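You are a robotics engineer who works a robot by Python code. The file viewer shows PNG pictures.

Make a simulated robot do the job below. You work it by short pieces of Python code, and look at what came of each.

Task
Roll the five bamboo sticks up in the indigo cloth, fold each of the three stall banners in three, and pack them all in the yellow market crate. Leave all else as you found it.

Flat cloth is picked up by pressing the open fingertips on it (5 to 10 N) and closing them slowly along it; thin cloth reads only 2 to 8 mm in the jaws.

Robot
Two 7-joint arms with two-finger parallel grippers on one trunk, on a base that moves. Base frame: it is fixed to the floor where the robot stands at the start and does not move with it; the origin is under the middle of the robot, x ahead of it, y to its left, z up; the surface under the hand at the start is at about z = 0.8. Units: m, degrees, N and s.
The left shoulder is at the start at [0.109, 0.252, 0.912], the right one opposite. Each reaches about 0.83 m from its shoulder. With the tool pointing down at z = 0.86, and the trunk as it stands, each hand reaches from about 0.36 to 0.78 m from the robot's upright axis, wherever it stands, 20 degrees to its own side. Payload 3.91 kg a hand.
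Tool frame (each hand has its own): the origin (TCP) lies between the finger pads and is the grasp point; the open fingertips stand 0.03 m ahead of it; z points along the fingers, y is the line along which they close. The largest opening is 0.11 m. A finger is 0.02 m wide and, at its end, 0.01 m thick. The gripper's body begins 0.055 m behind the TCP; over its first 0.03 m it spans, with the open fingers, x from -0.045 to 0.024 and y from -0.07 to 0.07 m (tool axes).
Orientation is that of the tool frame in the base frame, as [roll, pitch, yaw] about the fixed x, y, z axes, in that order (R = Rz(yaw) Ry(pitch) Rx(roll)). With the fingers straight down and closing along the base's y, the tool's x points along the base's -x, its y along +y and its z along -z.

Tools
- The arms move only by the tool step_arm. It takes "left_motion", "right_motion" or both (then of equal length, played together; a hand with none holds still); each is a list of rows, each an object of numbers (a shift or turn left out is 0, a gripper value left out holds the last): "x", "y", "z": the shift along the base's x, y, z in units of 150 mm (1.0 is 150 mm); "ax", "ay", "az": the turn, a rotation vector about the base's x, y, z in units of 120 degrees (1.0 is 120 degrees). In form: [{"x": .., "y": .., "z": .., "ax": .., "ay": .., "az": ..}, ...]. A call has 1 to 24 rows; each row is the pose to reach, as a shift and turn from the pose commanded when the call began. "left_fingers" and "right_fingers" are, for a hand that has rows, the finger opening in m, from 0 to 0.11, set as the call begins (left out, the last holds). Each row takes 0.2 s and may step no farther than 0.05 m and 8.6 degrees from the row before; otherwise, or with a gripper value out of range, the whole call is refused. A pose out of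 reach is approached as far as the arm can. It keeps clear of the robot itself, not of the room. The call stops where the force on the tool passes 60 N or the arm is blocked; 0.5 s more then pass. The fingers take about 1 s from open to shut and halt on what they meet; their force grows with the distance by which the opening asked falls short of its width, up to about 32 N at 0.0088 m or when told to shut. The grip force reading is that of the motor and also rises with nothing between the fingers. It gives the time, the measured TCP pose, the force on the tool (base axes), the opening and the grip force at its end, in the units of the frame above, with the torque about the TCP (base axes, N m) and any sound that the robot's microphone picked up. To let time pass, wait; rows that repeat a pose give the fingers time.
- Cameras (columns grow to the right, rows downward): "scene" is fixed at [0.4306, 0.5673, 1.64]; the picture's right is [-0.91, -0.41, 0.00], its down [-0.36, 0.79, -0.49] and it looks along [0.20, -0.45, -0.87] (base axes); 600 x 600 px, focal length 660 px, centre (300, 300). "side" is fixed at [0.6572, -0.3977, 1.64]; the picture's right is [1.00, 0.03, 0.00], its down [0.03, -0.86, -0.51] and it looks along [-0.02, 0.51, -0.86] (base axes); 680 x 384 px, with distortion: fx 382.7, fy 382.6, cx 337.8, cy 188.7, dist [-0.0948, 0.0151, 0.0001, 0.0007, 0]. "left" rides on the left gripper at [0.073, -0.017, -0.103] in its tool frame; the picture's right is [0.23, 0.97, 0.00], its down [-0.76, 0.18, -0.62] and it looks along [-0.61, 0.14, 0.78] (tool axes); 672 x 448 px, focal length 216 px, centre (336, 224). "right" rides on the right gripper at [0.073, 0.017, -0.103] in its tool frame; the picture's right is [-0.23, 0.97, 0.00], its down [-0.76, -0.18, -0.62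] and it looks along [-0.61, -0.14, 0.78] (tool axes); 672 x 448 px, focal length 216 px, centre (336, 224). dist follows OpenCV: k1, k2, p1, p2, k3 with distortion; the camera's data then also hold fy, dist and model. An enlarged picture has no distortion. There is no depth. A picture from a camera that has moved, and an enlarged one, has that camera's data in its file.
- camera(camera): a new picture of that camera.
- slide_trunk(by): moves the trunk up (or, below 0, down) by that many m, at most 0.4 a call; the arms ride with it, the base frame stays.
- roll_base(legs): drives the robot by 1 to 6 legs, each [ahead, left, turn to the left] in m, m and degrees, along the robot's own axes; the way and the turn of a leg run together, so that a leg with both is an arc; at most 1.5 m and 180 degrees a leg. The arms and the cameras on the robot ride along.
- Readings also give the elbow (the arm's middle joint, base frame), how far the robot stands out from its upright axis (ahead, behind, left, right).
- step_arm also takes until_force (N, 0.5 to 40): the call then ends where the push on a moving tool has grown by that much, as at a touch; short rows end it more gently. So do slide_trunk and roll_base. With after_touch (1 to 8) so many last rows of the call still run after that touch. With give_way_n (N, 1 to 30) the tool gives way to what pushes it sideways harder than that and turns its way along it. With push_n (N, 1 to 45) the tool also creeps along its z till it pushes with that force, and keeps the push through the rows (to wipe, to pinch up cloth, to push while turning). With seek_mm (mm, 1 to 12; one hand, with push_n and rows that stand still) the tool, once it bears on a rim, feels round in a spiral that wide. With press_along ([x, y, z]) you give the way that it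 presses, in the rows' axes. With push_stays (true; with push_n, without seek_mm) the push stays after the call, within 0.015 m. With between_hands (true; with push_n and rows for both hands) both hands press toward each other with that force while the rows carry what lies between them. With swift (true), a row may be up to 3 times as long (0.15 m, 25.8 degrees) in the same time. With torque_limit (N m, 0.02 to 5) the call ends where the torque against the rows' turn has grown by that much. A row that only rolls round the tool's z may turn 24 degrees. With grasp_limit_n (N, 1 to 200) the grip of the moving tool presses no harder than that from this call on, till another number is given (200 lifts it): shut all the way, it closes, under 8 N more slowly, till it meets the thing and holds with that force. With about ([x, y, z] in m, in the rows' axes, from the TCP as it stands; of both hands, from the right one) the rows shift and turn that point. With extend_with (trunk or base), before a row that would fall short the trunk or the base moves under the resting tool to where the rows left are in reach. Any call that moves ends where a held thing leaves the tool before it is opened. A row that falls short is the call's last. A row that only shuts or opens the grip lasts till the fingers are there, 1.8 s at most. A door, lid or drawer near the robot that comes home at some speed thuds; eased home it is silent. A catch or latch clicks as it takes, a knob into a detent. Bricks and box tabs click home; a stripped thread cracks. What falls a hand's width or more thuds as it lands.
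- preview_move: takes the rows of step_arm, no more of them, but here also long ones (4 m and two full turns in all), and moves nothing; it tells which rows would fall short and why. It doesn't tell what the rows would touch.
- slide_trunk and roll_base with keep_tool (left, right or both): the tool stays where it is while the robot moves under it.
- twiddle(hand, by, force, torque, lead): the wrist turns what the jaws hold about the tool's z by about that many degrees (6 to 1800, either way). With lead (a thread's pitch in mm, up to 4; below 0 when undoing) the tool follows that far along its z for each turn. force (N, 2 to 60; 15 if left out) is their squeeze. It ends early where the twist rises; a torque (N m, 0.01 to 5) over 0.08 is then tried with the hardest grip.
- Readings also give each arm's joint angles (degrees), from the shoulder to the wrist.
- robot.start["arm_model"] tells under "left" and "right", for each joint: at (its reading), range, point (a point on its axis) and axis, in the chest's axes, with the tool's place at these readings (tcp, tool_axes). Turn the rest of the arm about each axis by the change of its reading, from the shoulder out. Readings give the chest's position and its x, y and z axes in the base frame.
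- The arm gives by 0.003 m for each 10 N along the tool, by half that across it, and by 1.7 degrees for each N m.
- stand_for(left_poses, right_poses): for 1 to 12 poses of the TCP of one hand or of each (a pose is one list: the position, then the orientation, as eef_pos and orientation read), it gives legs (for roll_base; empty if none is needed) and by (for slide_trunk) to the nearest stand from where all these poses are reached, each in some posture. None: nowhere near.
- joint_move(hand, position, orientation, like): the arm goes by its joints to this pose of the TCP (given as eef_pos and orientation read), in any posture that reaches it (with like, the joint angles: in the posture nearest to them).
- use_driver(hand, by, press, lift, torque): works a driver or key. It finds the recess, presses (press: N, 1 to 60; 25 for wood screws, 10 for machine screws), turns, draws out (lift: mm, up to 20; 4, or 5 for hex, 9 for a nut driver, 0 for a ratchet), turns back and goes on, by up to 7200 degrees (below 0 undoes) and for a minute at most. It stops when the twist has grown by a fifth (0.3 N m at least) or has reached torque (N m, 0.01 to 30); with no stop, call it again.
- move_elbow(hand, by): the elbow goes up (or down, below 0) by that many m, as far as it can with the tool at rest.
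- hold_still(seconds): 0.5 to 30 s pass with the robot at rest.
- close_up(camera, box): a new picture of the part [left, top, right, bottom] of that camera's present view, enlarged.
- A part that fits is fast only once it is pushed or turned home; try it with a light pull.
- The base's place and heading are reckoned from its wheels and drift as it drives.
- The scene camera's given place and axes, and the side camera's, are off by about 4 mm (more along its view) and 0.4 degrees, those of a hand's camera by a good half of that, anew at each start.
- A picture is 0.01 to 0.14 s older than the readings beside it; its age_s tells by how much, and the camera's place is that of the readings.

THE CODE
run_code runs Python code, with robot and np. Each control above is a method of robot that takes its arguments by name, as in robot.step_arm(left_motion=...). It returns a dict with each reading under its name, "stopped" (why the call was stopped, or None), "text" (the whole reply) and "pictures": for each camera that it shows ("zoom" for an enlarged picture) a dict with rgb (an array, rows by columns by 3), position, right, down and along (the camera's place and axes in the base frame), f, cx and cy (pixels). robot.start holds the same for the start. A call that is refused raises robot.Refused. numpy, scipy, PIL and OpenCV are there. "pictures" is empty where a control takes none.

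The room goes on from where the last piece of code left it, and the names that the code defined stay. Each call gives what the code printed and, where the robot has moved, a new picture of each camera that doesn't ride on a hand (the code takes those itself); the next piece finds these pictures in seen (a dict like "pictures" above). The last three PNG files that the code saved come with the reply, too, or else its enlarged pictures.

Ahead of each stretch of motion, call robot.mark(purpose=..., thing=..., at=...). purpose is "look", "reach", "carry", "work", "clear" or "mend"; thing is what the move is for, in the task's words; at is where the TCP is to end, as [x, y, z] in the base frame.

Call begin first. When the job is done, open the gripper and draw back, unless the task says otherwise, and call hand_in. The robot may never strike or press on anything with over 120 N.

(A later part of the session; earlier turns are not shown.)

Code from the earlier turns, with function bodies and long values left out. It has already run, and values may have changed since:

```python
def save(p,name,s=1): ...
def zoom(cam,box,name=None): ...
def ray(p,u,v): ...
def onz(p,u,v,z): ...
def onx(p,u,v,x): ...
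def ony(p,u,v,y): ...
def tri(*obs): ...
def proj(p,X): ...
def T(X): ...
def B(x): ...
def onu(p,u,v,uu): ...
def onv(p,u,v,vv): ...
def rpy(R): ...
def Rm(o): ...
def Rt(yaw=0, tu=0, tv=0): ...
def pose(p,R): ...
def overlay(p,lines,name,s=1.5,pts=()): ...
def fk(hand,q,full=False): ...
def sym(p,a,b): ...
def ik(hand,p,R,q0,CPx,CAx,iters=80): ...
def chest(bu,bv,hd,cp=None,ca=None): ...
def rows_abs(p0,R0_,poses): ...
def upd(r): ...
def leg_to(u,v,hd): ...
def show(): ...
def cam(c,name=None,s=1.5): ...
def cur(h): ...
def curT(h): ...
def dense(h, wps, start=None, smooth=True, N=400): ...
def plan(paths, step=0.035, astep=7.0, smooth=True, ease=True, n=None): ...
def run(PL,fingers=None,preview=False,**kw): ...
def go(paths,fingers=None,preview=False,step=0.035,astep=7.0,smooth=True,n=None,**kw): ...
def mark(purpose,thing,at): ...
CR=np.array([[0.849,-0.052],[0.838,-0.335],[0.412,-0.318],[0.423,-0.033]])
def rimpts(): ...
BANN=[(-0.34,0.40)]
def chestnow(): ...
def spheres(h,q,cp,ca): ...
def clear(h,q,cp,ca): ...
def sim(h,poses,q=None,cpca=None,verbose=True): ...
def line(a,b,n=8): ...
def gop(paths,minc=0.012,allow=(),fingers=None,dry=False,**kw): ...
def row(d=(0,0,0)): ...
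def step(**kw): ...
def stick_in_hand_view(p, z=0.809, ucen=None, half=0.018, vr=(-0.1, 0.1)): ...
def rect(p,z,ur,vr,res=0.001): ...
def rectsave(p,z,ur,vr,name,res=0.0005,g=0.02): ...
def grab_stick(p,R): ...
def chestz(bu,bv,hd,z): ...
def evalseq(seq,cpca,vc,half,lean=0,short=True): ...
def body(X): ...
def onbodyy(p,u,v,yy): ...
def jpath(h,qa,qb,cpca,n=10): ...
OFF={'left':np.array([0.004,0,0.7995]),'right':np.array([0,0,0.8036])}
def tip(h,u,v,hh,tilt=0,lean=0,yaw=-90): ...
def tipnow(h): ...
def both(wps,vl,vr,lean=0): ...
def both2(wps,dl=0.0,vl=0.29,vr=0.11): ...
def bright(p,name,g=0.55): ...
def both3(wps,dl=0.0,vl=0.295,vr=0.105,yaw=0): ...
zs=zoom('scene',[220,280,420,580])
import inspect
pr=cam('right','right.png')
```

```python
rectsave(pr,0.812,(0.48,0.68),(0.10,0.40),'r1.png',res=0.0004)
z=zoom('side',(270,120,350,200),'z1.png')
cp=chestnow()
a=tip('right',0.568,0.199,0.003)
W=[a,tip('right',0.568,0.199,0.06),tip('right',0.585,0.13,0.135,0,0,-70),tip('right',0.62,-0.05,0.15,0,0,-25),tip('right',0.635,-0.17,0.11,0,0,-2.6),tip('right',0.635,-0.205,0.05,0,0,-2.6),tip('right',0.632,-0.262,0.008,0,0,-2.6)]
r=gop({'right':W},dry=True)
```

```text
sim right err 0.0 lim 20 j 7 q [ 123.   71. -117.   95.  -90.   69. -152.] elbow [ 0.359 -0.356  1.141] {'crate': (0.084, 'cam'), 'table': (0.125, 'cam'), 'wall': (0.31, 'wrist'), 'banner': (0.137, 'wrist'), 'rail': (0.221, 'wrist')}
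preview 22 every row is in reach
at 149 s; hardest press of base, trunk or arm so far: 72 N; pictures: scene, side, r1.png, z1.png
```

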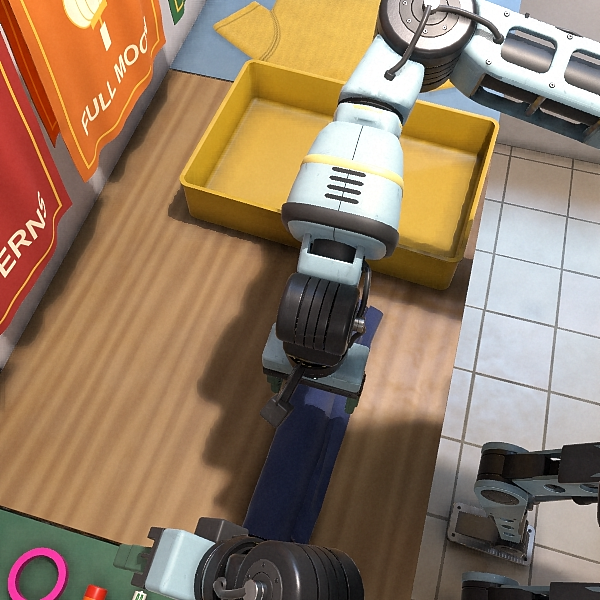

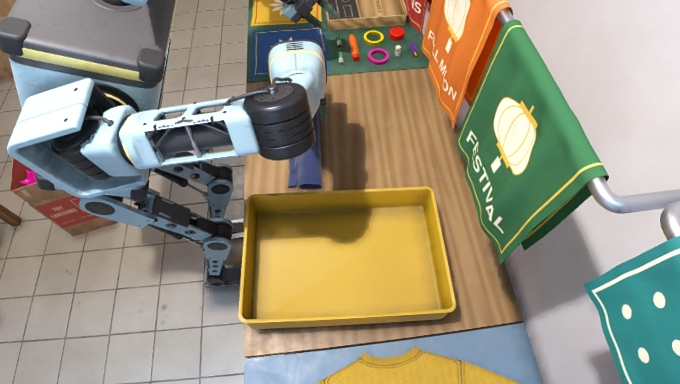

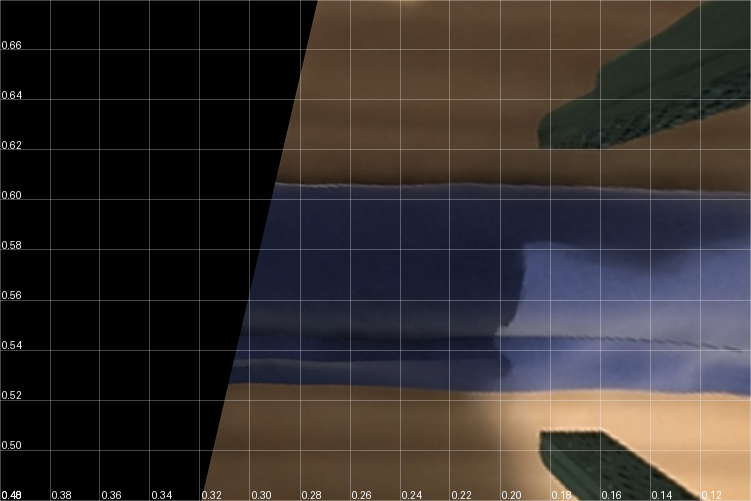

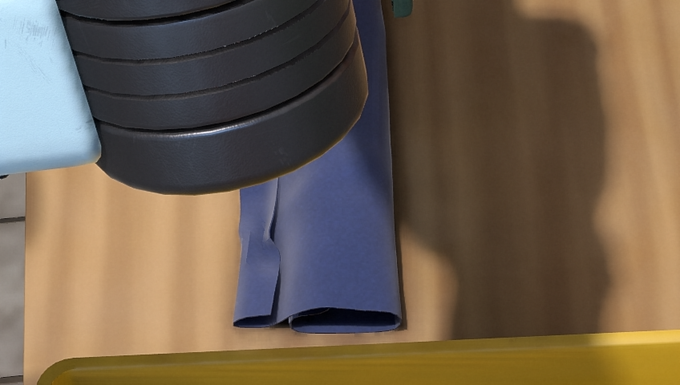

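```python
a=tip('right',0.574,0.199,0.004)
mark('reach','roll of bamboo sticks in the indigo cloth',a[0])
r=gop({'right':[a]},fingers={'right':0.076},step=0.018)
show()
r=step(right_motion=[row()],right_fingers=0.0,grasp_limit_n=12)
show()
pr=cam('right','right.png')
```

```text
sim right err 0.0001 lim 30 j 3 q [ 123.   10. -117.  102.  -89.   64.    1.] elbow [ 0.549 -0.078  1.162] {'crate': (0.177, 'fore'), 'table': (0.121, 'cam'), 'wall': (0.371, 'wrist'), 'banner': (0.203, 'fore'), 'rail': (0.267, 'elbow')}
preview 4 every row is in reach
right joints allow a turn about the tool's z of: [170.0, -170.0]
hardest press of base, trunk or arm so far: 72 N
stops so far: 1
left tcp [0.6534 0.4502 0.9907] z [ 0.7   0.   -0.71] y [0.71 0.   0.7 ] w 0.0399 gf 0.0 F [1.8 0.3 0.6] 
    elbow [0.39  0.729 1.135] q [115.6, 60.6, -91.7, 132.5, 44.5, -75.7, -12.6]
right tcp [0.5742 0.1987 0.8374] z [-0.   -0.01 -1.  ] y [ 1. -0.  0.] w 0.0762 gf 0.0 F [-0.1 -0.3  0. ] 
    elbow [ 0.55  -0.077  1.161] q [122.6, 9.9, -116.3, 101.5, -89.0, 64.4, 1.2]
base [0.1461 0.1992] 1.4 chest [0.1939 0.1978 1.1482] t 150.5 stopped None
left tcp [0.6533 0.4504 0.9905] z [ 0.7   0.   -0.71] y [0.71 0.   0.7 ] w 0.0399 gf 0.1 F [1.8 0.3 0.6] 
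    elbow [0.39  0.729 1.135] q [115.6, 60.6, -91.7, 132.5, 44.5, -75.7, -12.6]
right tcp [0.5743 0.1992 0.8379] z [-0.01 -0.01 -1.  ] y [ 1.   -0.   -0.01] w 0.0408 gf 9.5 F [-0.6 -0.3  2.7] 
    elbow [ 0.55  -0.077  1.16 ] q [122.4, 9.9, -116.0, 101.2, -88.5, 64.6, 0.8]
base [0.1461 0.1992] 1.4 chest [0.1938 0.1979 1.1482] t 154.2 stopped None
at 154 s; hardest press of base, trunk or arm so far: 72 N; pictures: scene, side, right.png
```

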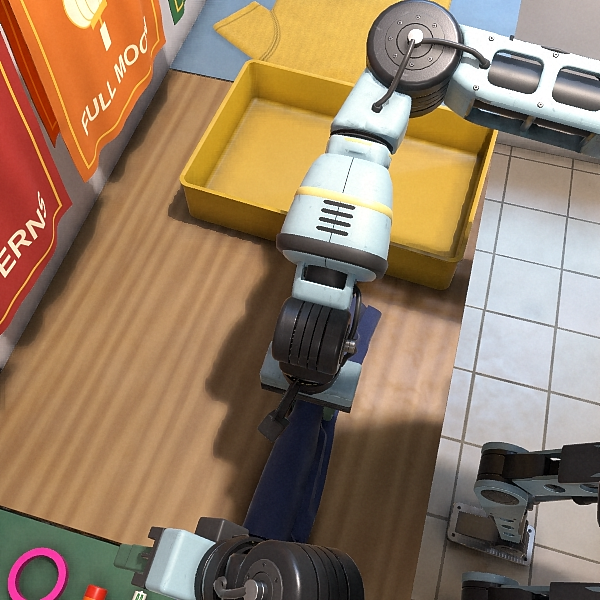

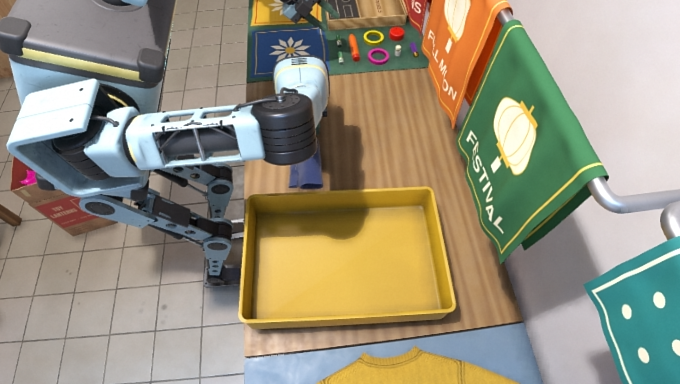

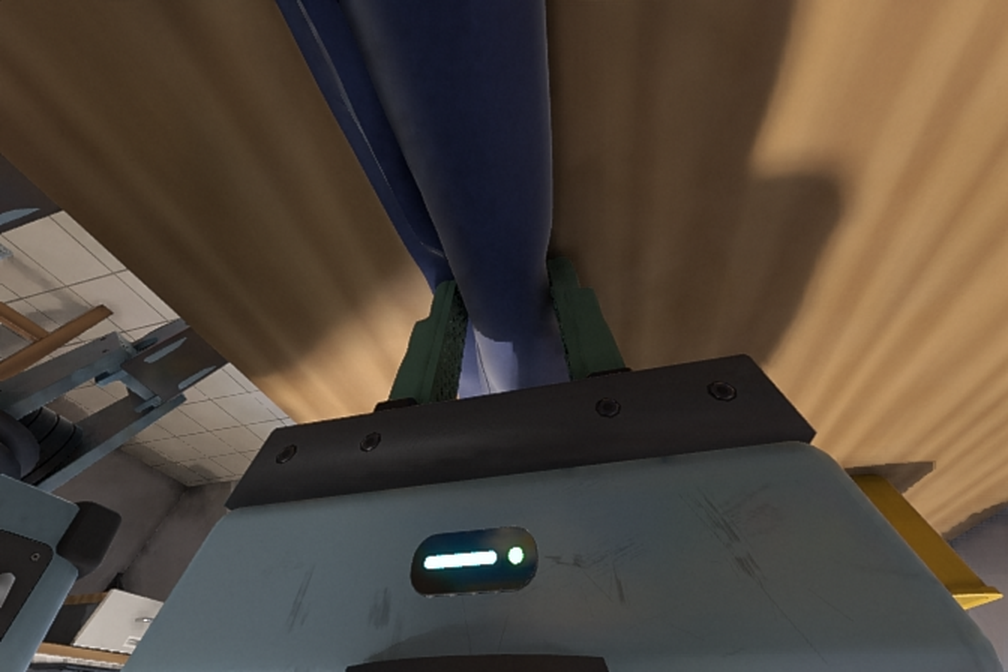

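```python
mark('carry','roll of bamboo sticks into the yellow crate',tip('right',0.632,-0.262,0.008,0,0,-2.6)[0])
r=gop({'right':[tip('right',0.574,0.199,0.04),tip('right',0.578,0.19,0.11,0,0,-85)]},step=0.02)
show()
pr=cam('right','right.png'); z=zoom('side',(250,90,370,210),'z1.png'); z=zoom('scene',(200,280,440,560),'z2.png')
```

```text
sim right err 0.0001 lim 32 j 3 q [ 132.   15. -108.  105.  -79.   73.   -7.] elbow [ 0.537 -0.104  1.22 ] {'crate': (0.184, 'fore'), 'table': (0.131, 'cam'), 'wall': (0.367, 'wrist'), 'banner': (0.194, 'wrist'), 'rail': (0.261, 'elbow')}
preview 7 every row is in reach
right joints allow a turn about the tool's z of: [190.0, -170.0]
hardest press of base, trunk or arm so far: 72 N
stops so far: 1
stopped in row 4 (right hand): the held thing left the tool; the commanded pose is now the measured one
left tcp [0.6533 0.4505 0.9906] z [ 0.7   0.   -0.71] y [0.71 0.   0.7 ] w 0.0399 gf 0.1 F [1.8 0.3 0.5] 
    elbow [0.39  0.73  1.135] q [115.7, 60.6, -91.7, 132.5, 44.6, -75.8, -12.6]
right tcp [0.5738 0.1977 0.8867] z [ 0.01  0.   -1.  ] y [1.   0.02 0.01] w 0.0285 gf 0.1 F [-0.4 -0.4 -0.2] 
    elbow [ 0.545 -0.088  1.192] q [127.9, 11.7, -113.2, 104.4, -84.1, 67.2, -0.4]
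base [0.1461 0.1992] 1.4 chest [0.1939 0.1981 1.1477] t 155.4 stopped stopped in row 4 (right hand): the held thing left the tool; the commanded pose is now the measured one
at 156 s; hardest press of base, trunk or arm so far: 72 N; pictures: scene, side, right.png, z1.png, z2.png
```

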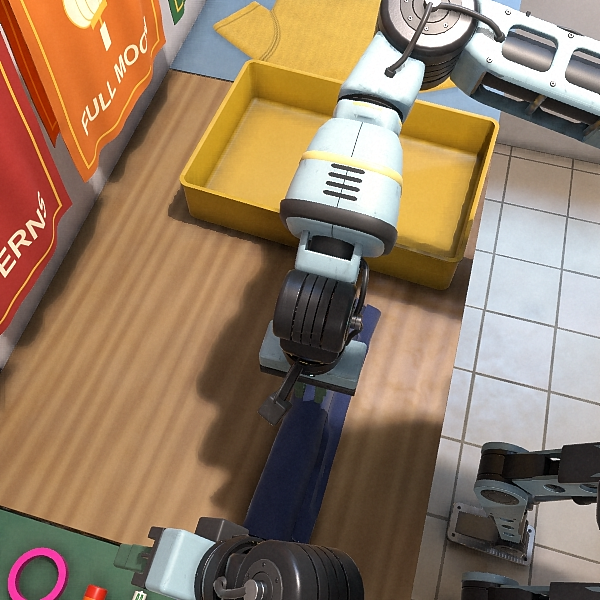

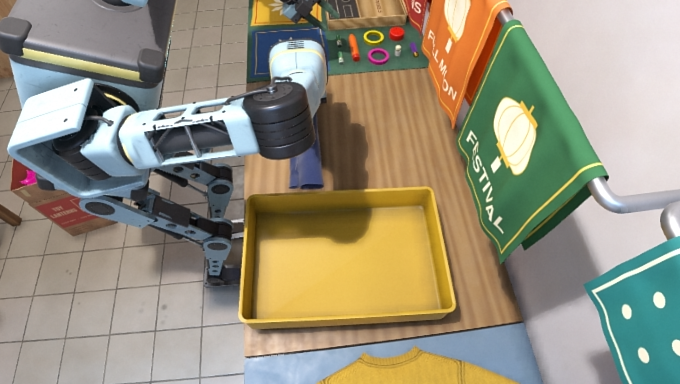

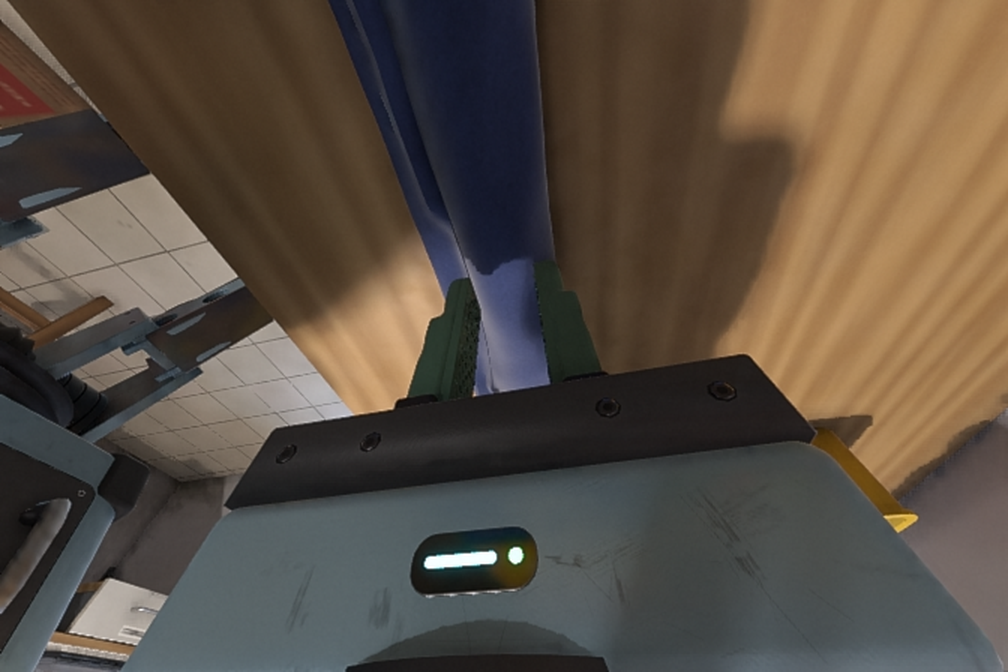

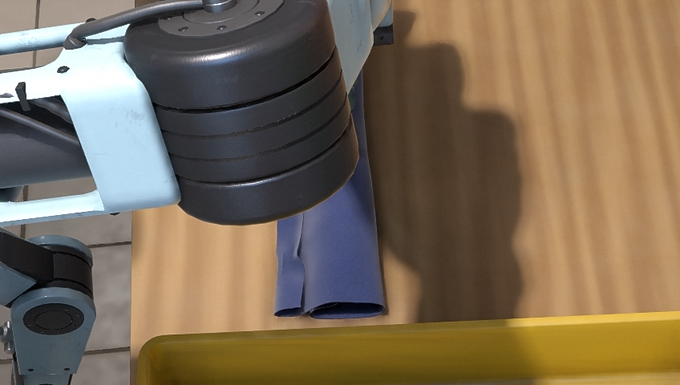

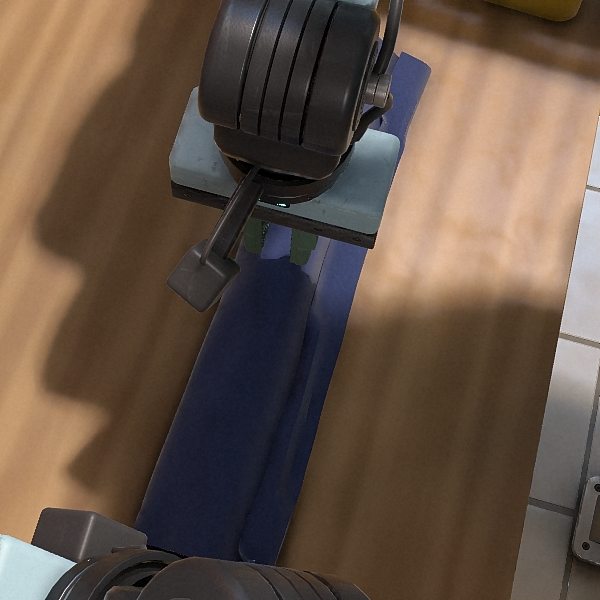

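```python
rectsave(pr,0.812,(0.48,0.68),(0.10,0.30),'r1.png',res=0.0004)
a=tip('right',0.574,0.199,0.003)
mark('mend','roll of bamboo sticks in the indigo cloth',a[0])
robot.step_arm.__doc__
r=gop({'right':[tip('right',0.574,0.199,0.048),a]},fingers={'right':0.08},step=0.010,grasp_limit_n=200)
show(); print(tipnow('right'))
r=step(right_motion=[row()]*5,push_n=6)
show(); print(tipnow('right'))
pr=cam('right','right.png')
```

```text
sim right err 0.0001 lim 30 j 3 q [ 123.   10. -117.  102.  -89.   64.    1.] elbow [ 0.549 -0.077  1.162] {'crate': (0.177, 'fore'), 'table': (0.12, 'cam'), 'wall': (0.371, 'wrist'), 'banner': (0.2, 'fore'), 'rail': (0.266, 'elbow')}
preview 6 every row is in reach
right joints allow a turn about the tool's z of: [170.0, -170.0]
hardest press of base, trunk or arm so far: 72 N
stops so far: 1
left tcp [0.6534 0.4504 0.9906] z [ 0.7   0.   -0.71] y [0.71 0.   0.7 ] w 0.0399 gf 0.0 F [1.8 0.3 0.6] 
    elbow [0.39  0.73  1.135] q [115.7, 60.6, -91.7, 132.5, 44.6, -75.8, -12.6]
right tcp [0.5743 0.1993 0.8364] z [-0.  0. -1.] y [ 1.  0. -0.] w 0.0804 gf 0.0 F [-0.3 -0.2  0.2] 
    elbow [ 0.55  -0.078  1.16 ] q [122.5, 9.9, -116.3, 101.3, -88.7, 64.2, 0.9]
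base [0.1461 0.1992] 1.4 chest [0.194  0.1979 1.1477] t 158.4 stopped None
[0.5742 0.1993 0.0028]
left tcp [0.6533 0.4503 0.9904] z [ 0.7   0.   -0.71] y [0.71 0.   0.7 ] w 0.0399 gf 0.1 F [1.8 0.1 0.6] 
    elbow [0.39  0.729 1.135] q [115.7, 60.6, -91.7, 132.5, 44.6, -75.7, -12.6]
right tcp [0.5741 0.1994 0.8322] z [-0.01  0.   -1.  ] y [ 1.   -0.   -0.01] w 0.0804 gf 0.1 F [ 0.8 -0.9  5.3] 
    elbow [ 0.55  -0.077  1.156] q [121.9, 9.9, -116.4, 100.8, -88.8, 64.0, 0.5]
base [0.1462 0.1991] 1.4 chest [0.1938 0.1979 1.1477] t 159.6 stopped None
[ 0.5738  0.1994 -0.0014]
at 160 s; hardest press of base, trunk or arm so far: 72 N; pictures: scene, side, r1.png, right.png
```

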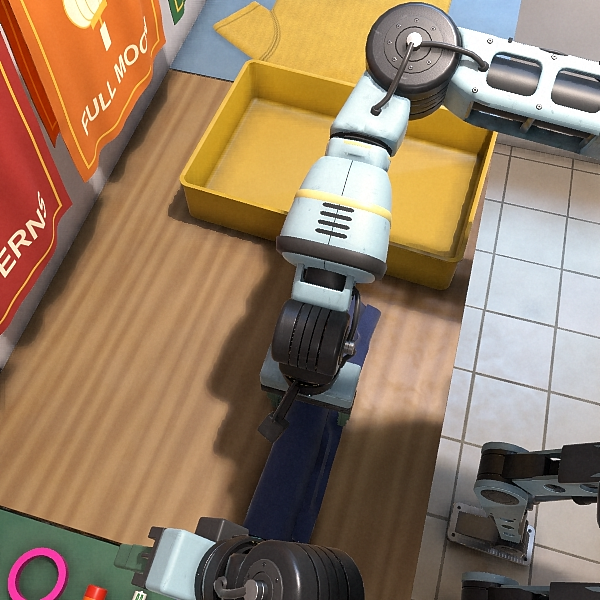

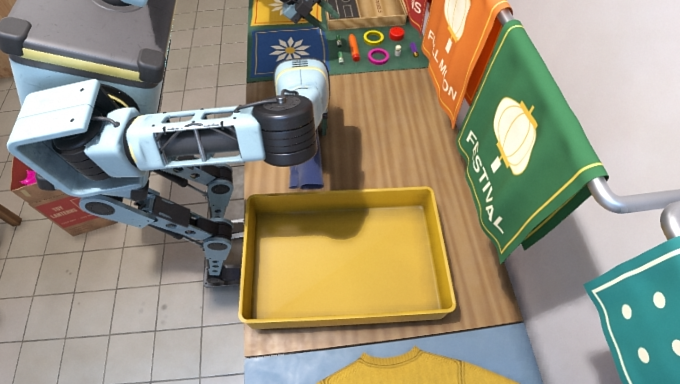

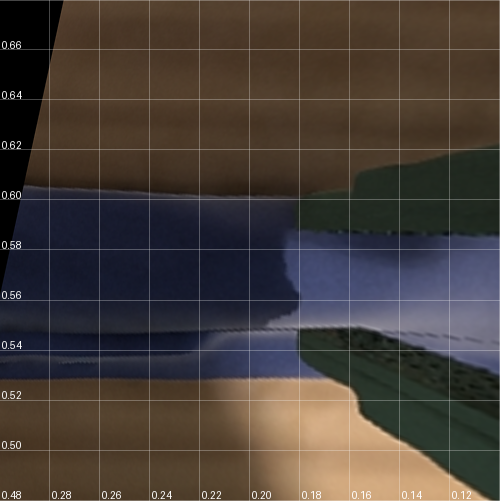

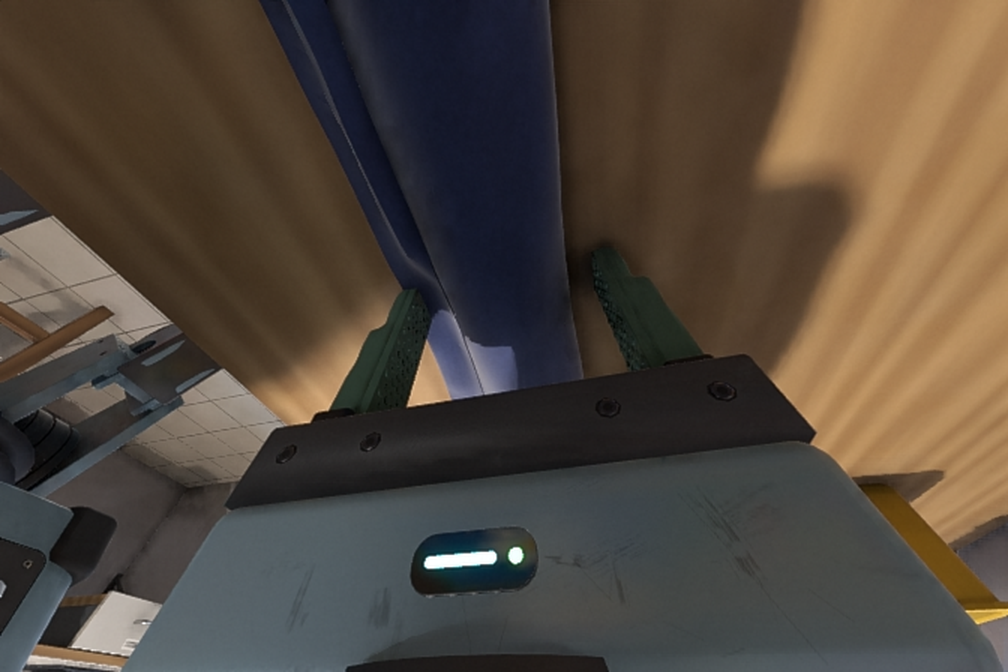

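```python
r=step(right_motion=[row()]*6,right_fingers=0.0,grasp_limit_n=22,push_n=4)
show(); print(tipnow('right'))
pr=cam('right','right.png')
```

```text
left tcp [0.6531 0.4505 0.9907] z [ 0.7   0.   -0.71] y [0.71 0.   0.7 ] w 0.0399 gf 0.1 F [1.7 0.2 0.5] 
    elbow [0.39  0.73  1.135] q [115.7, 60.6, -91.7, 132.5, 44.6, -75.8, -12.6]
right tcp [0.5745 0.199  0.8328] z [ 0.  0. -1.] y [1. 0. 0.] w 0.0267 gf 18.1 F [-0.3  0.2  4.6] 
    elbow [ 0.55  -0.078  1.157] q [122.0, 10.1, -116.4, 101.3, -89.6, 63.8, 0.9]
base [0.1461 0.1992] 1.4 chest [0.1937 0.198  1.1477] t 162.2 stopped None
[ 0.5745  0.1991 -0.0008]
at 162 s; hardest press of base, trunk or arm so far: 72 N; pictures: scene, side, right.png
```

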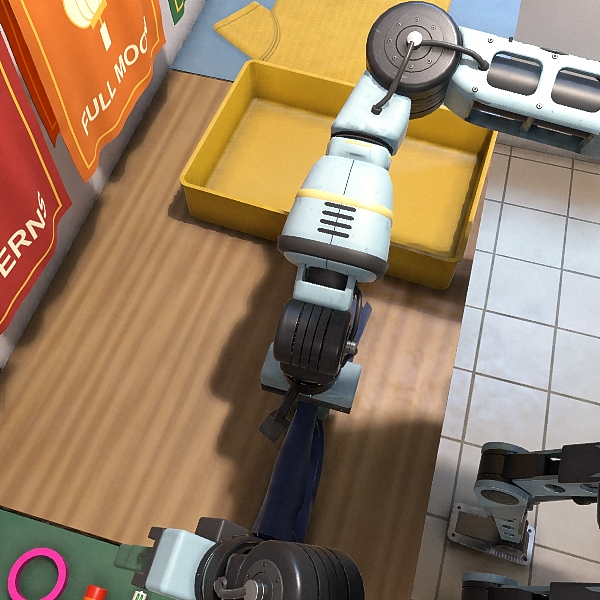

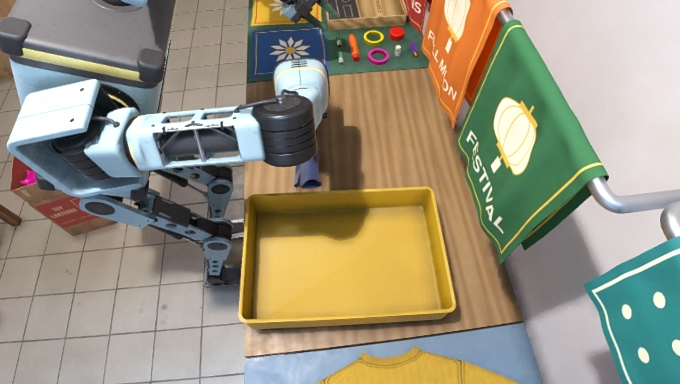

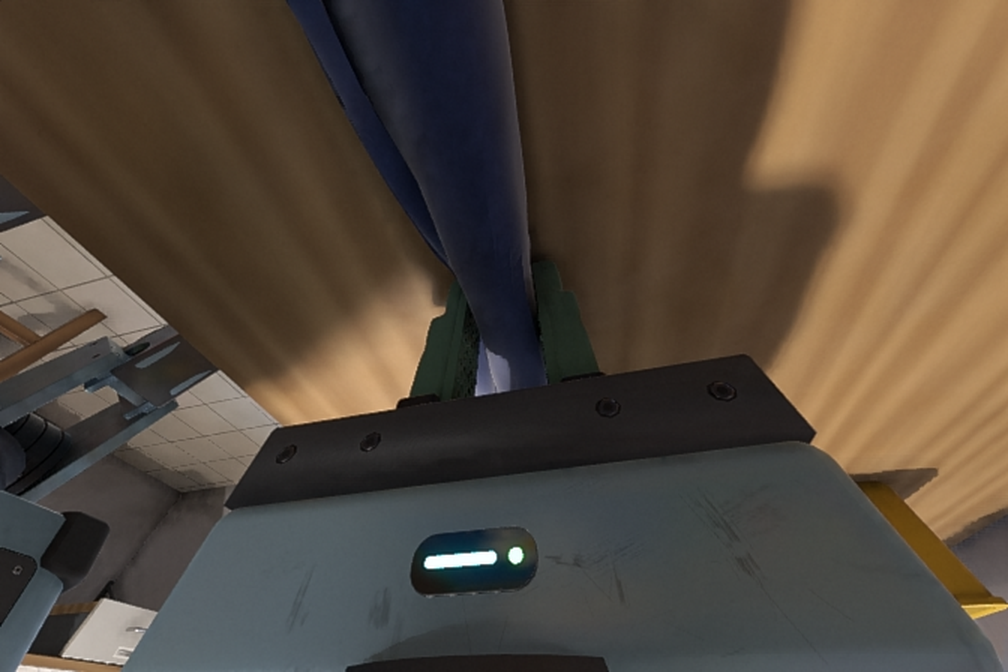

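```python
mark('carry','roll of bamboo sticks into the yellow crate',tip('right',0.632,-0.262,0.008,0,0,-2.6)[0])
r=gop({'right':[tip('right',0.5745,0.199,0.04),tip('right',0.578,0.19,0.11,0,0,-85)]},step=0.017)
show()
pr=cam('right','right.png'); z=zoom('side',(250,90,370,210),'z1.png'); z=zoom('scene',(200,280,440,560),'z2.png')
```

```text
sim right err 0.0001 lim 31 j 3 q [ 132.   15. -108.  105.  -78.   73.   -7.] elbow [ 0.537 -0.104  1.219] {'crate': (0.179, 'fore'), 'table': (0.126, 'cam'), 'wall': (0.367, 'wrist'), 'banner': (0.194, 'wrist'), 'rail': (0.262, 'elbow')}
preview 8 every row is in reach
right joints allow a turn about the tool's z of: [210.0, -160.0]
hardest press of base, trunk or arm so far: 72 N
stops so far: 1
left tcp [0.6534 0.4505 0.991 ] z [ 0.7   0.   -0.71] y [0.71 0.   0.7 ] w 0.0399 gf 0.0 F [1.7 0.8 0.6] 
    elbow [0.39  0.729 1.136] q [115.6, 60.6, -91.8, 132.5, 44.5, -75.7, -12.6]
right tcp [0.5776 0.1898 0.9429] z [ 0. -0. -1.] y [1.   0.08 0.  ] w 0.0159 gf 19.0 F [-0.1 -0.3 -1.2] 
    elbow [ 0.538 -0.104  1.218] q [131.9, 14.7, -108.1, 105.6, -79.0, 72.9, -6.7]
base [0.1461 0.1992] 1.4 chest [0.1938 0.1979 1.1487] t 164.8 stopped None
at 166 s; hardest press of base, trunk or arm so far: 72 N; pictures: scene, side, right.png, z1.png, z2.png
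```

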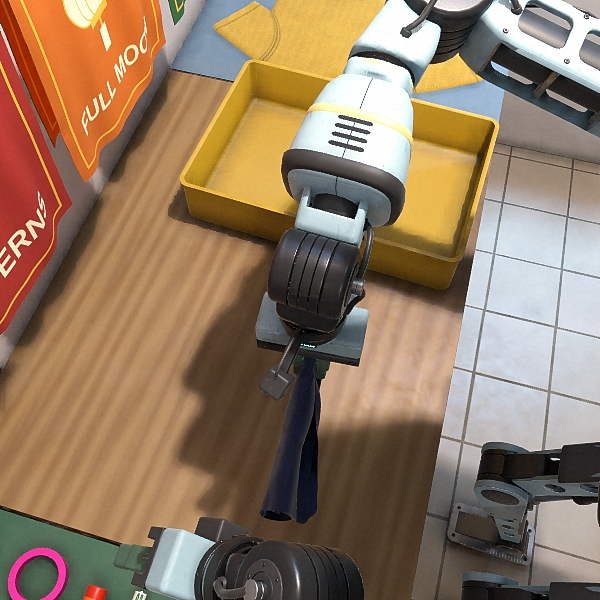

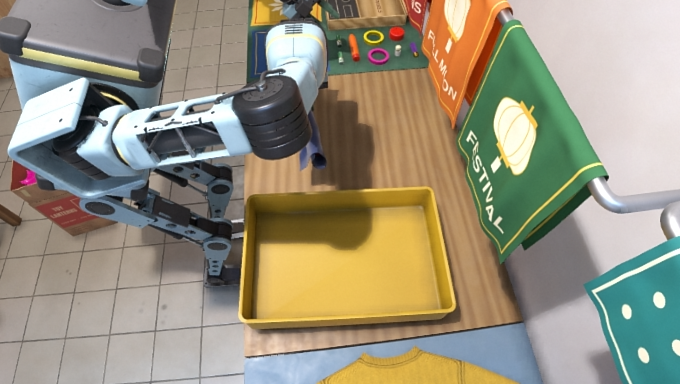

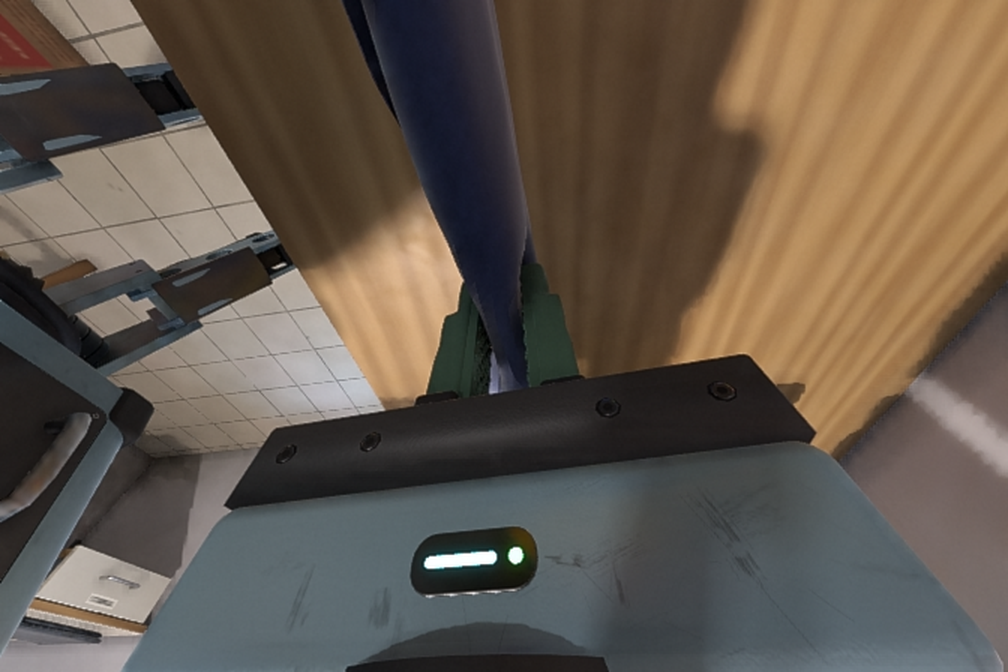

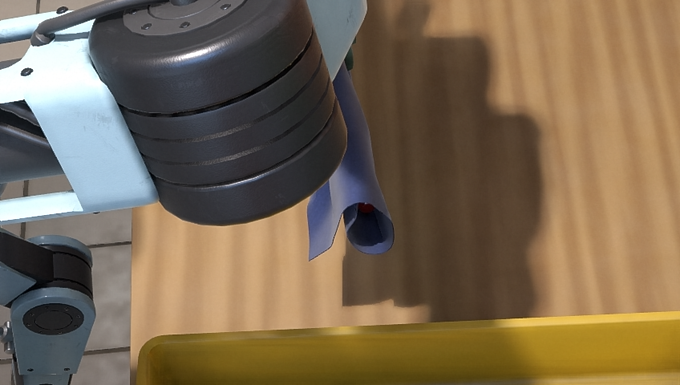

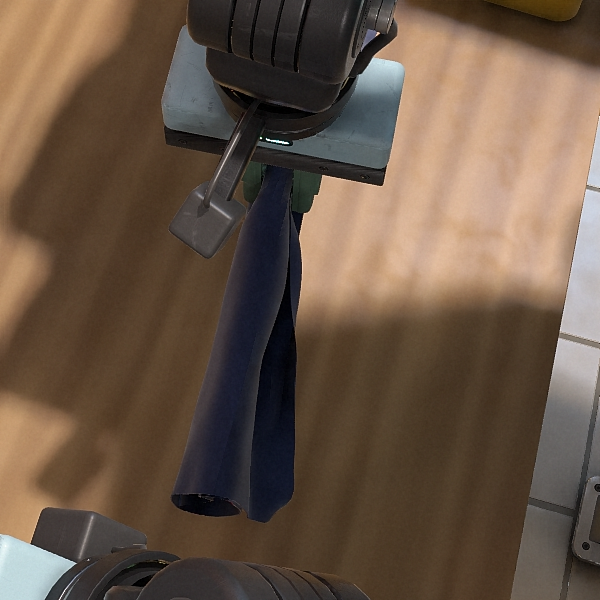

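```python
z1=zoom('side',(290,135,350,180),'z1.png'); z2=zoom('scene',(245,455,335,545),'z2.png'); pl=cam('left'); bright(pl,'left.png',0.6)
bright(z2,'z2.png',0.55); bright(z1,'z1.png',0.7)
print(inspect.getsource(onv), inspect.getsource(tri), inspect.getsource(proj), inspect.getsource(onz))
```

```text
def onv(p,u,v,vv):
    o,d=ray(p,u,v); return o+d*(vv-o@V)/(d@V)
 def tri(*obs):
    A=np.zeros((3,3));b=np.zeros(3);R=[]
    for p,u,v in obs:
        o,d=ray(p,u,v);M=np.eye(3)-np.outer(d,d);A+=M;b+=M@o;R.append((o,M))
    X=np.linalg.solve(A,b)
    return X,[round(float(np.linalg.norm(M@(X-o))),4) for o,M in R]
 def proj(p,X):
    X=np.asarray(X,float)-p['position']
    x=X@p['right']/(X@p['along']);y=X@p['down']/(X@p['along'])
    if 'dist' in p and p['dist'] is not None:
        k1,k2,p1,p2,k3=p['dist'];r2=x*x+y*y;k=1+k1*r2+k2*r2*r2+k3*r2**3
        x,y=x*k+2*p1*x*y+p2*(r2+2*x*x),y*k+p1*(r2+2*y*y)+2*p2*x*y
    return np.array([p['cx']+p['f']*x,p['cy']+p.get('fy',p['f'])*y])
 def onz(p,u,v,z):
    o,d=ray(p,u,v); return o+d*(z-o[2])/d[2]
at 166 s; hardest press of base, trunk or arm so far: 72 N; pictures: left.png, z2.png, z1.png
```

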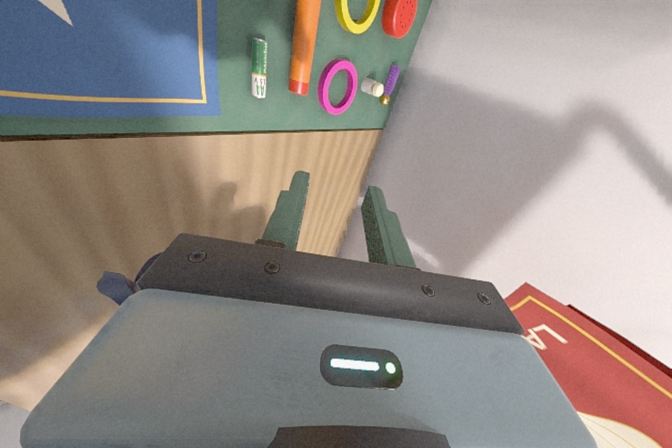

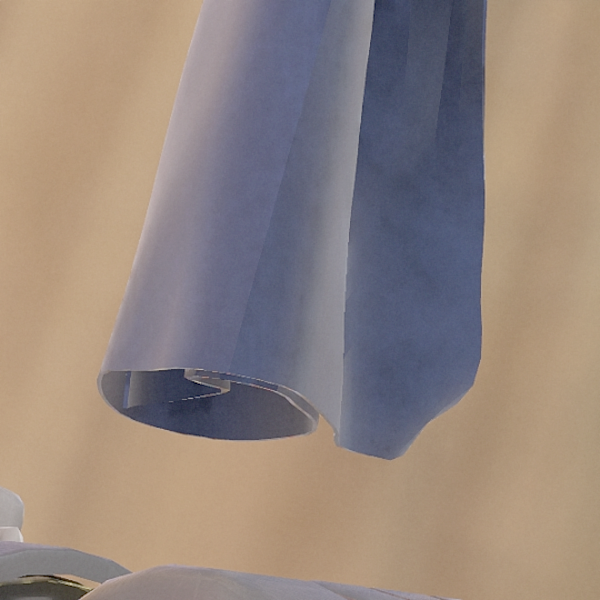

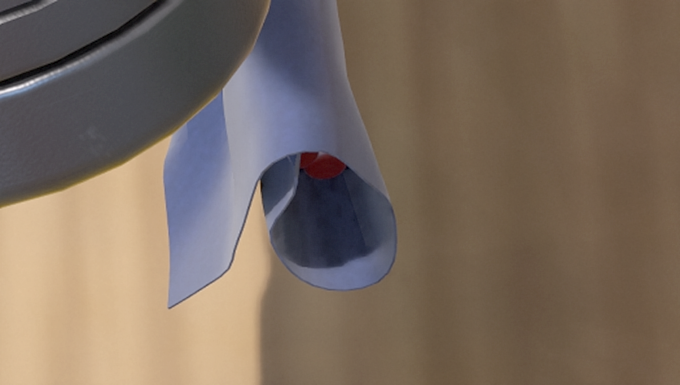

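```python
for n,(x,y) in dict(tubebot=(340,289),tubetop=(320,152),tail=(169,308),far=(396,230),near=(263,185)).items(): print(n,T(onv(z1,x,y,0.014)))
for n,(x,y) in dict(tubebot=(240,440),tubetop=(180,370),tail=(395,458),far=(100,385),near=(318,420)).items(): print(n,T(onv(z2,x,y,0.372)))
show()
```

```text
tubebot [0.6076 0.014  0.8914]
tubetop [0.6049 0.014  0.9557]
tail [0.5602 0.014  0.8898]
far [0.6237 0.014  0.9173]
near [0.5894 0.014  0.9434]
tubebot [0.5646 0.372  0.9291]
tubetop [0.5729 0.372  0.9687]
tail [0.5396 0.372  0.9511]
far [0.587  0.372  0.9394]
near [0.5516 0.372  0.9622]
left tcp [0.6534 0.4505 0.991 ] z [ 0.7   0.   -0.71] y [0.71 0.   0.7 ] w 0.0399 gf 0.0 F [1.7 0.8 0.6] 
    elbow [0.39  0.729 1.136] q [115.6, 60.6, -91.8, 132.5, 44.5, -75.7, -12.6]
right tcp [0.5776 0.1898 0.9429] z [ 0. -0. -1.] y [1.   0.08 0.  ] w 0.0159 gf 19.0 F [-0.1 -0.3 -1.2] 
    elbow [ 0.538 -0.104  1.218] q [131.9, 14.7, -108.1, 105.6, -79.0, 72.9, -6.7]
base [0.1461 0.1992] 1.4 chest [0.1938 0.1979 1.1487] t 164.8 stopped None
at 166 s; hardest press of base, trunk or arm so far: 72 N; pictures: none, as the robot has not moved
```

```python
W=[tip('right',0.585,0.13,0.155,0,0,-68),tip('right',0.615,-0.03,0.165,2,8,-25),tip('right',0.634,-0.135,0.135,3,20,-2.6)]
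W2=[tip('right',0.634,-0.145,0.045,3,25,-2.6),tip('right',0.633,-0.185,0.018,3,15,-2.6),tip('right',0.631,-0.233,0.008,2,0,-2.6)]
r=gop({'right':W+W2},dry=True)
r=gop({'right':W},step=0.028,astep=6)
show()
z1=zoom('side',(230,120,470,340),'z1.png'); z2=zoom('scene',(170,20,520,370),'z2.png'); pr=cam('right','right.png')
```

```text
sim right err 0.0 lim 16 j 7 q [ 120.   71. -113.  100.  -94.   69. -146.] elbow [ 0.36  -0.356  1.136] {'crate': (0.106, 'cam'), 'table': (0.122, 'cam'), 'wall': (0.322, 'wrist'), 'banner': (0.149, 'wrist'), 'rail': (0.225, 'wrist')}
preview 20 every row is in reach
 sim right err 0.0 lim 26 j 7 q [ 127.   72. -102.  106.  -72.   74. -146.] elbow [ 0.353 -0.358  1.158] {'crate': (0.198, 'cam'), 'table': (0.238, 'cam'), 'wall': (0.322, 'wrist'), 'banner': (0.149, 'wrist'), 'rail': (0.226, 'wrist')}
preview 16 every row is in reach
right joints allow a turn about the tool's z of: [320.0, -20.0]
hardest press of base, trunk or arm so far: 72 N
stops so far: 1
left tcp [0.6534 0.4505 0.9905] z [ 0.7   0.   -0.71] y [0.71 0.   0.7 ] w 0.0399 gf 0.0 F [1.8 0.3 0.5] 
    elbow [0.39  0.73  1.135] q [115.7, 60.6, -91.7, 132.5, 44.6, -75.8, -12.6]
right tcp [ 0.6328 -0.1454  0.9657] z [ 0.05  0.34 -0.94] y [0.03 0.94 0.34] w 0.0159 gf 18.0 F [-0.2 -0.1 -1.3] 
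    elbow [ 0.353 -0.358  1.154] q [125.8, 72.0, -100.1, 105.6, -72.6, 74.6, -145.8]
base [0.1461 0.1992] 1.4 chest [0.1941 0.198  1.1475] t 169.3 stopped None
at 170 s; hardest press of base, trunk or arm so far: 72 N; pictures: scene, side, z1.png, z2.png, right.png
```

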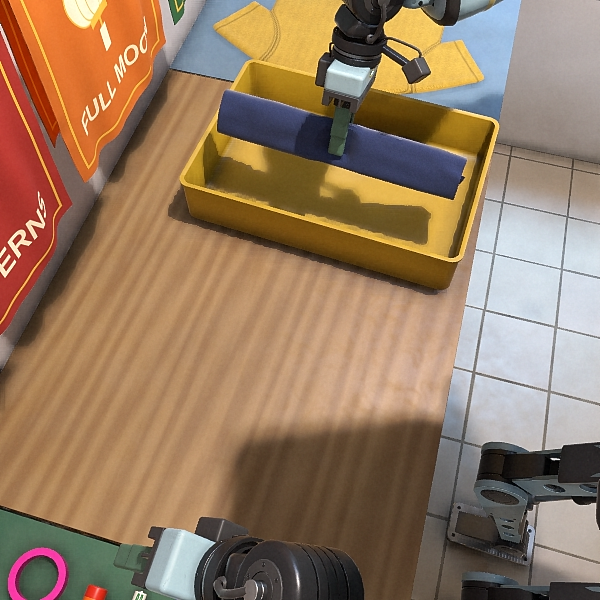

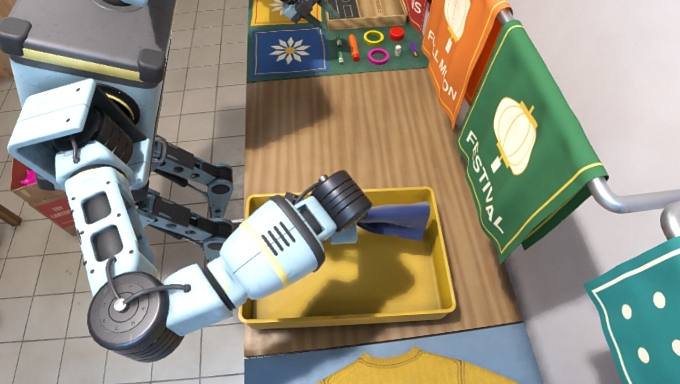

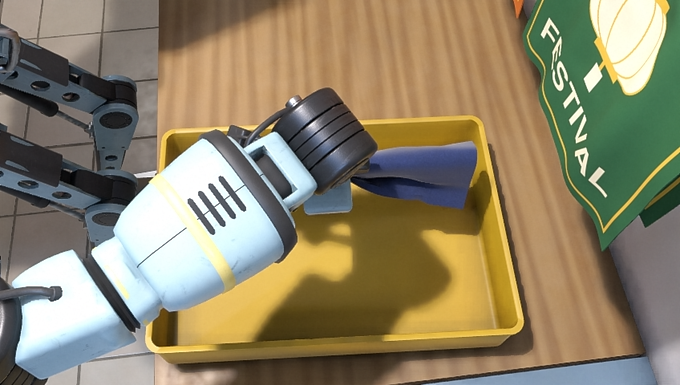

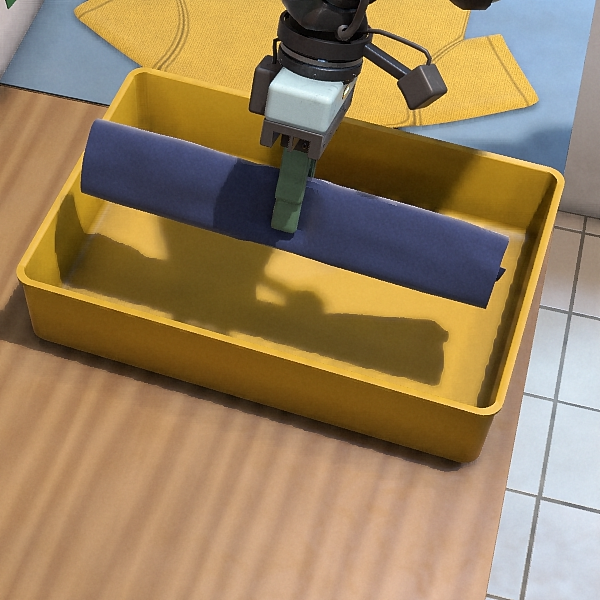

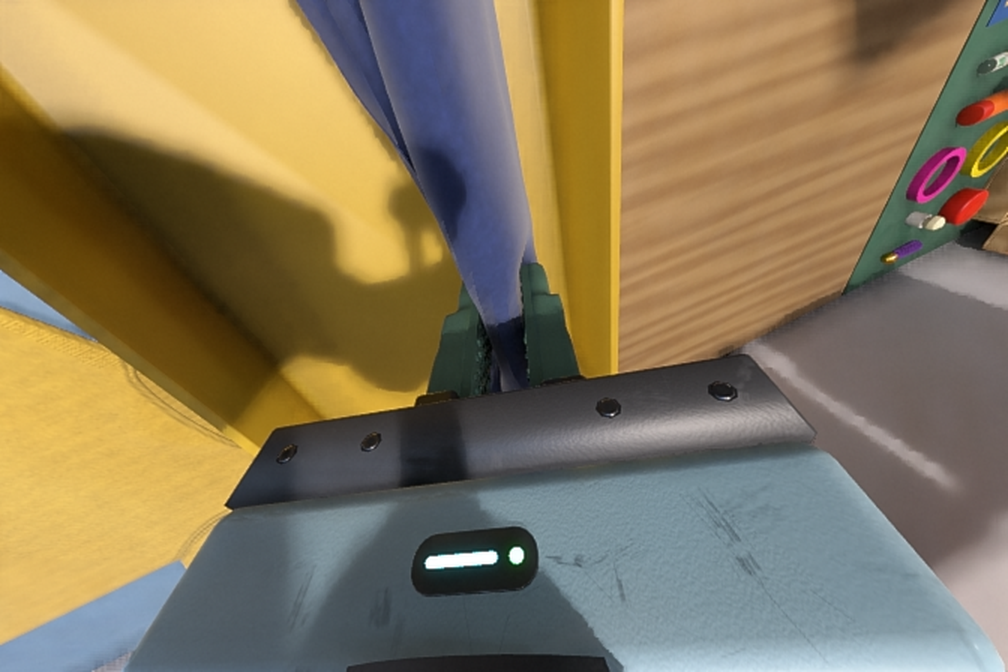

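```python
for n,(x,y,vv) in dict(farbot=(82,192,-0.135),fartop=(96,120,-0.16),nearbot=(487,307,-0.12),neartop=(510,237,-0.145)).items(): print(n,T(onv(z2,x,y,vv)))
print('tri far top',[ (T(a),b) for a,b in [tri((z2,96,120),(z1,476,150))]])
print('side far', T(onz(z1,476,150,0.97)), T(onz(z1,464,207,0.93)), T(onz(z1,471,142,0.94)))
```

```text
farbot [ 0.8163 -0.135   0.9152]
fartop [ 0.8061 -0.16    0.976 ]
nearbot [ 0.46   -0.12    0.9007]
neartop [ 0.4579 -0.145   0.959 ]
tri far top [(array([ 0.8085, -0.1581,  0.9788]), [0.0034, 0.0034])]
side far [ 0.8149 -0.1528  0.97  ] [ 0.7966 -0.2052  0.93  ] [ 0.8213 -0.1263  0.94  ]
at 170 s; hardest press of base, trunk or arm so far: 72 N; pictures: none, as the robot has not moved
```

```python
W2=[tip('right',0.632,-0.142,0.055,1,27,-2.6),tip('right',0.631,-0.180,0.026,1,19,-2.6),tip('right',0.629,-0.233,0.014,0.5,2,-2.6)]
r=gop({'right':W2},step=0.02,astep=5)
show()
z1=zoom('side',(230,180,470,340),'z1.png'); z2=zoom('scene',(170,20,520,370),'z2.png'); pr=cam('right','right.png')
```

```text
sim right err 0.0 lim 15 j 7 q [ 118.   71. -109.   99.  -91.   71. -149.] elbow [ 0.357 -0.357  1.132] {'crate': (0.107, 'cam'), 'table': (0.131, 'cam'), 'wall': (0.317, 'wrist'), 'banner': (0.147, 'wrist'), 'rail': (0.246, 'wrist')}
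preview 11 every row is in reach
right joints allow a turn about the tool's z of: [320.0, -20.0]
hardest press of base, trunk or arm so far: 72 N
stops so far: 1
left tcp [0.6532 0.4506 0.9905] z [ 0.7   0.   -0.71] y [0.71 0.   0.7 ] w 0.0399 gf 0.0 F [1.9 0.2 0.6] 
    elbow [0.39  0.729 1.135] q [115.6, 60.6, -91.8, 132.5, 44.5, -75.7, -12.6]
right tcp [ 0.6293 -0.2333  0.8509] z [ 0.02  0.04 -1.  ] y [0.04 1.   0.04] w 0.0159 gf 19.7 F [0.4 1.1 5.6] 
    elbow [ 0.357 -0.357  1.135] q [119.3, 71.3, -110.5, 99.1, -90.3, 70.3, -149.1]
base [0.1461 0.1992] 1.4 chest [0.1935 0.1982 1.1482] t 172.3 stopped None
at 172 s; hardest press of base, trunk or arm so far: 72 N; pictures: scene, side, z1.png, z2.png, right.png
```

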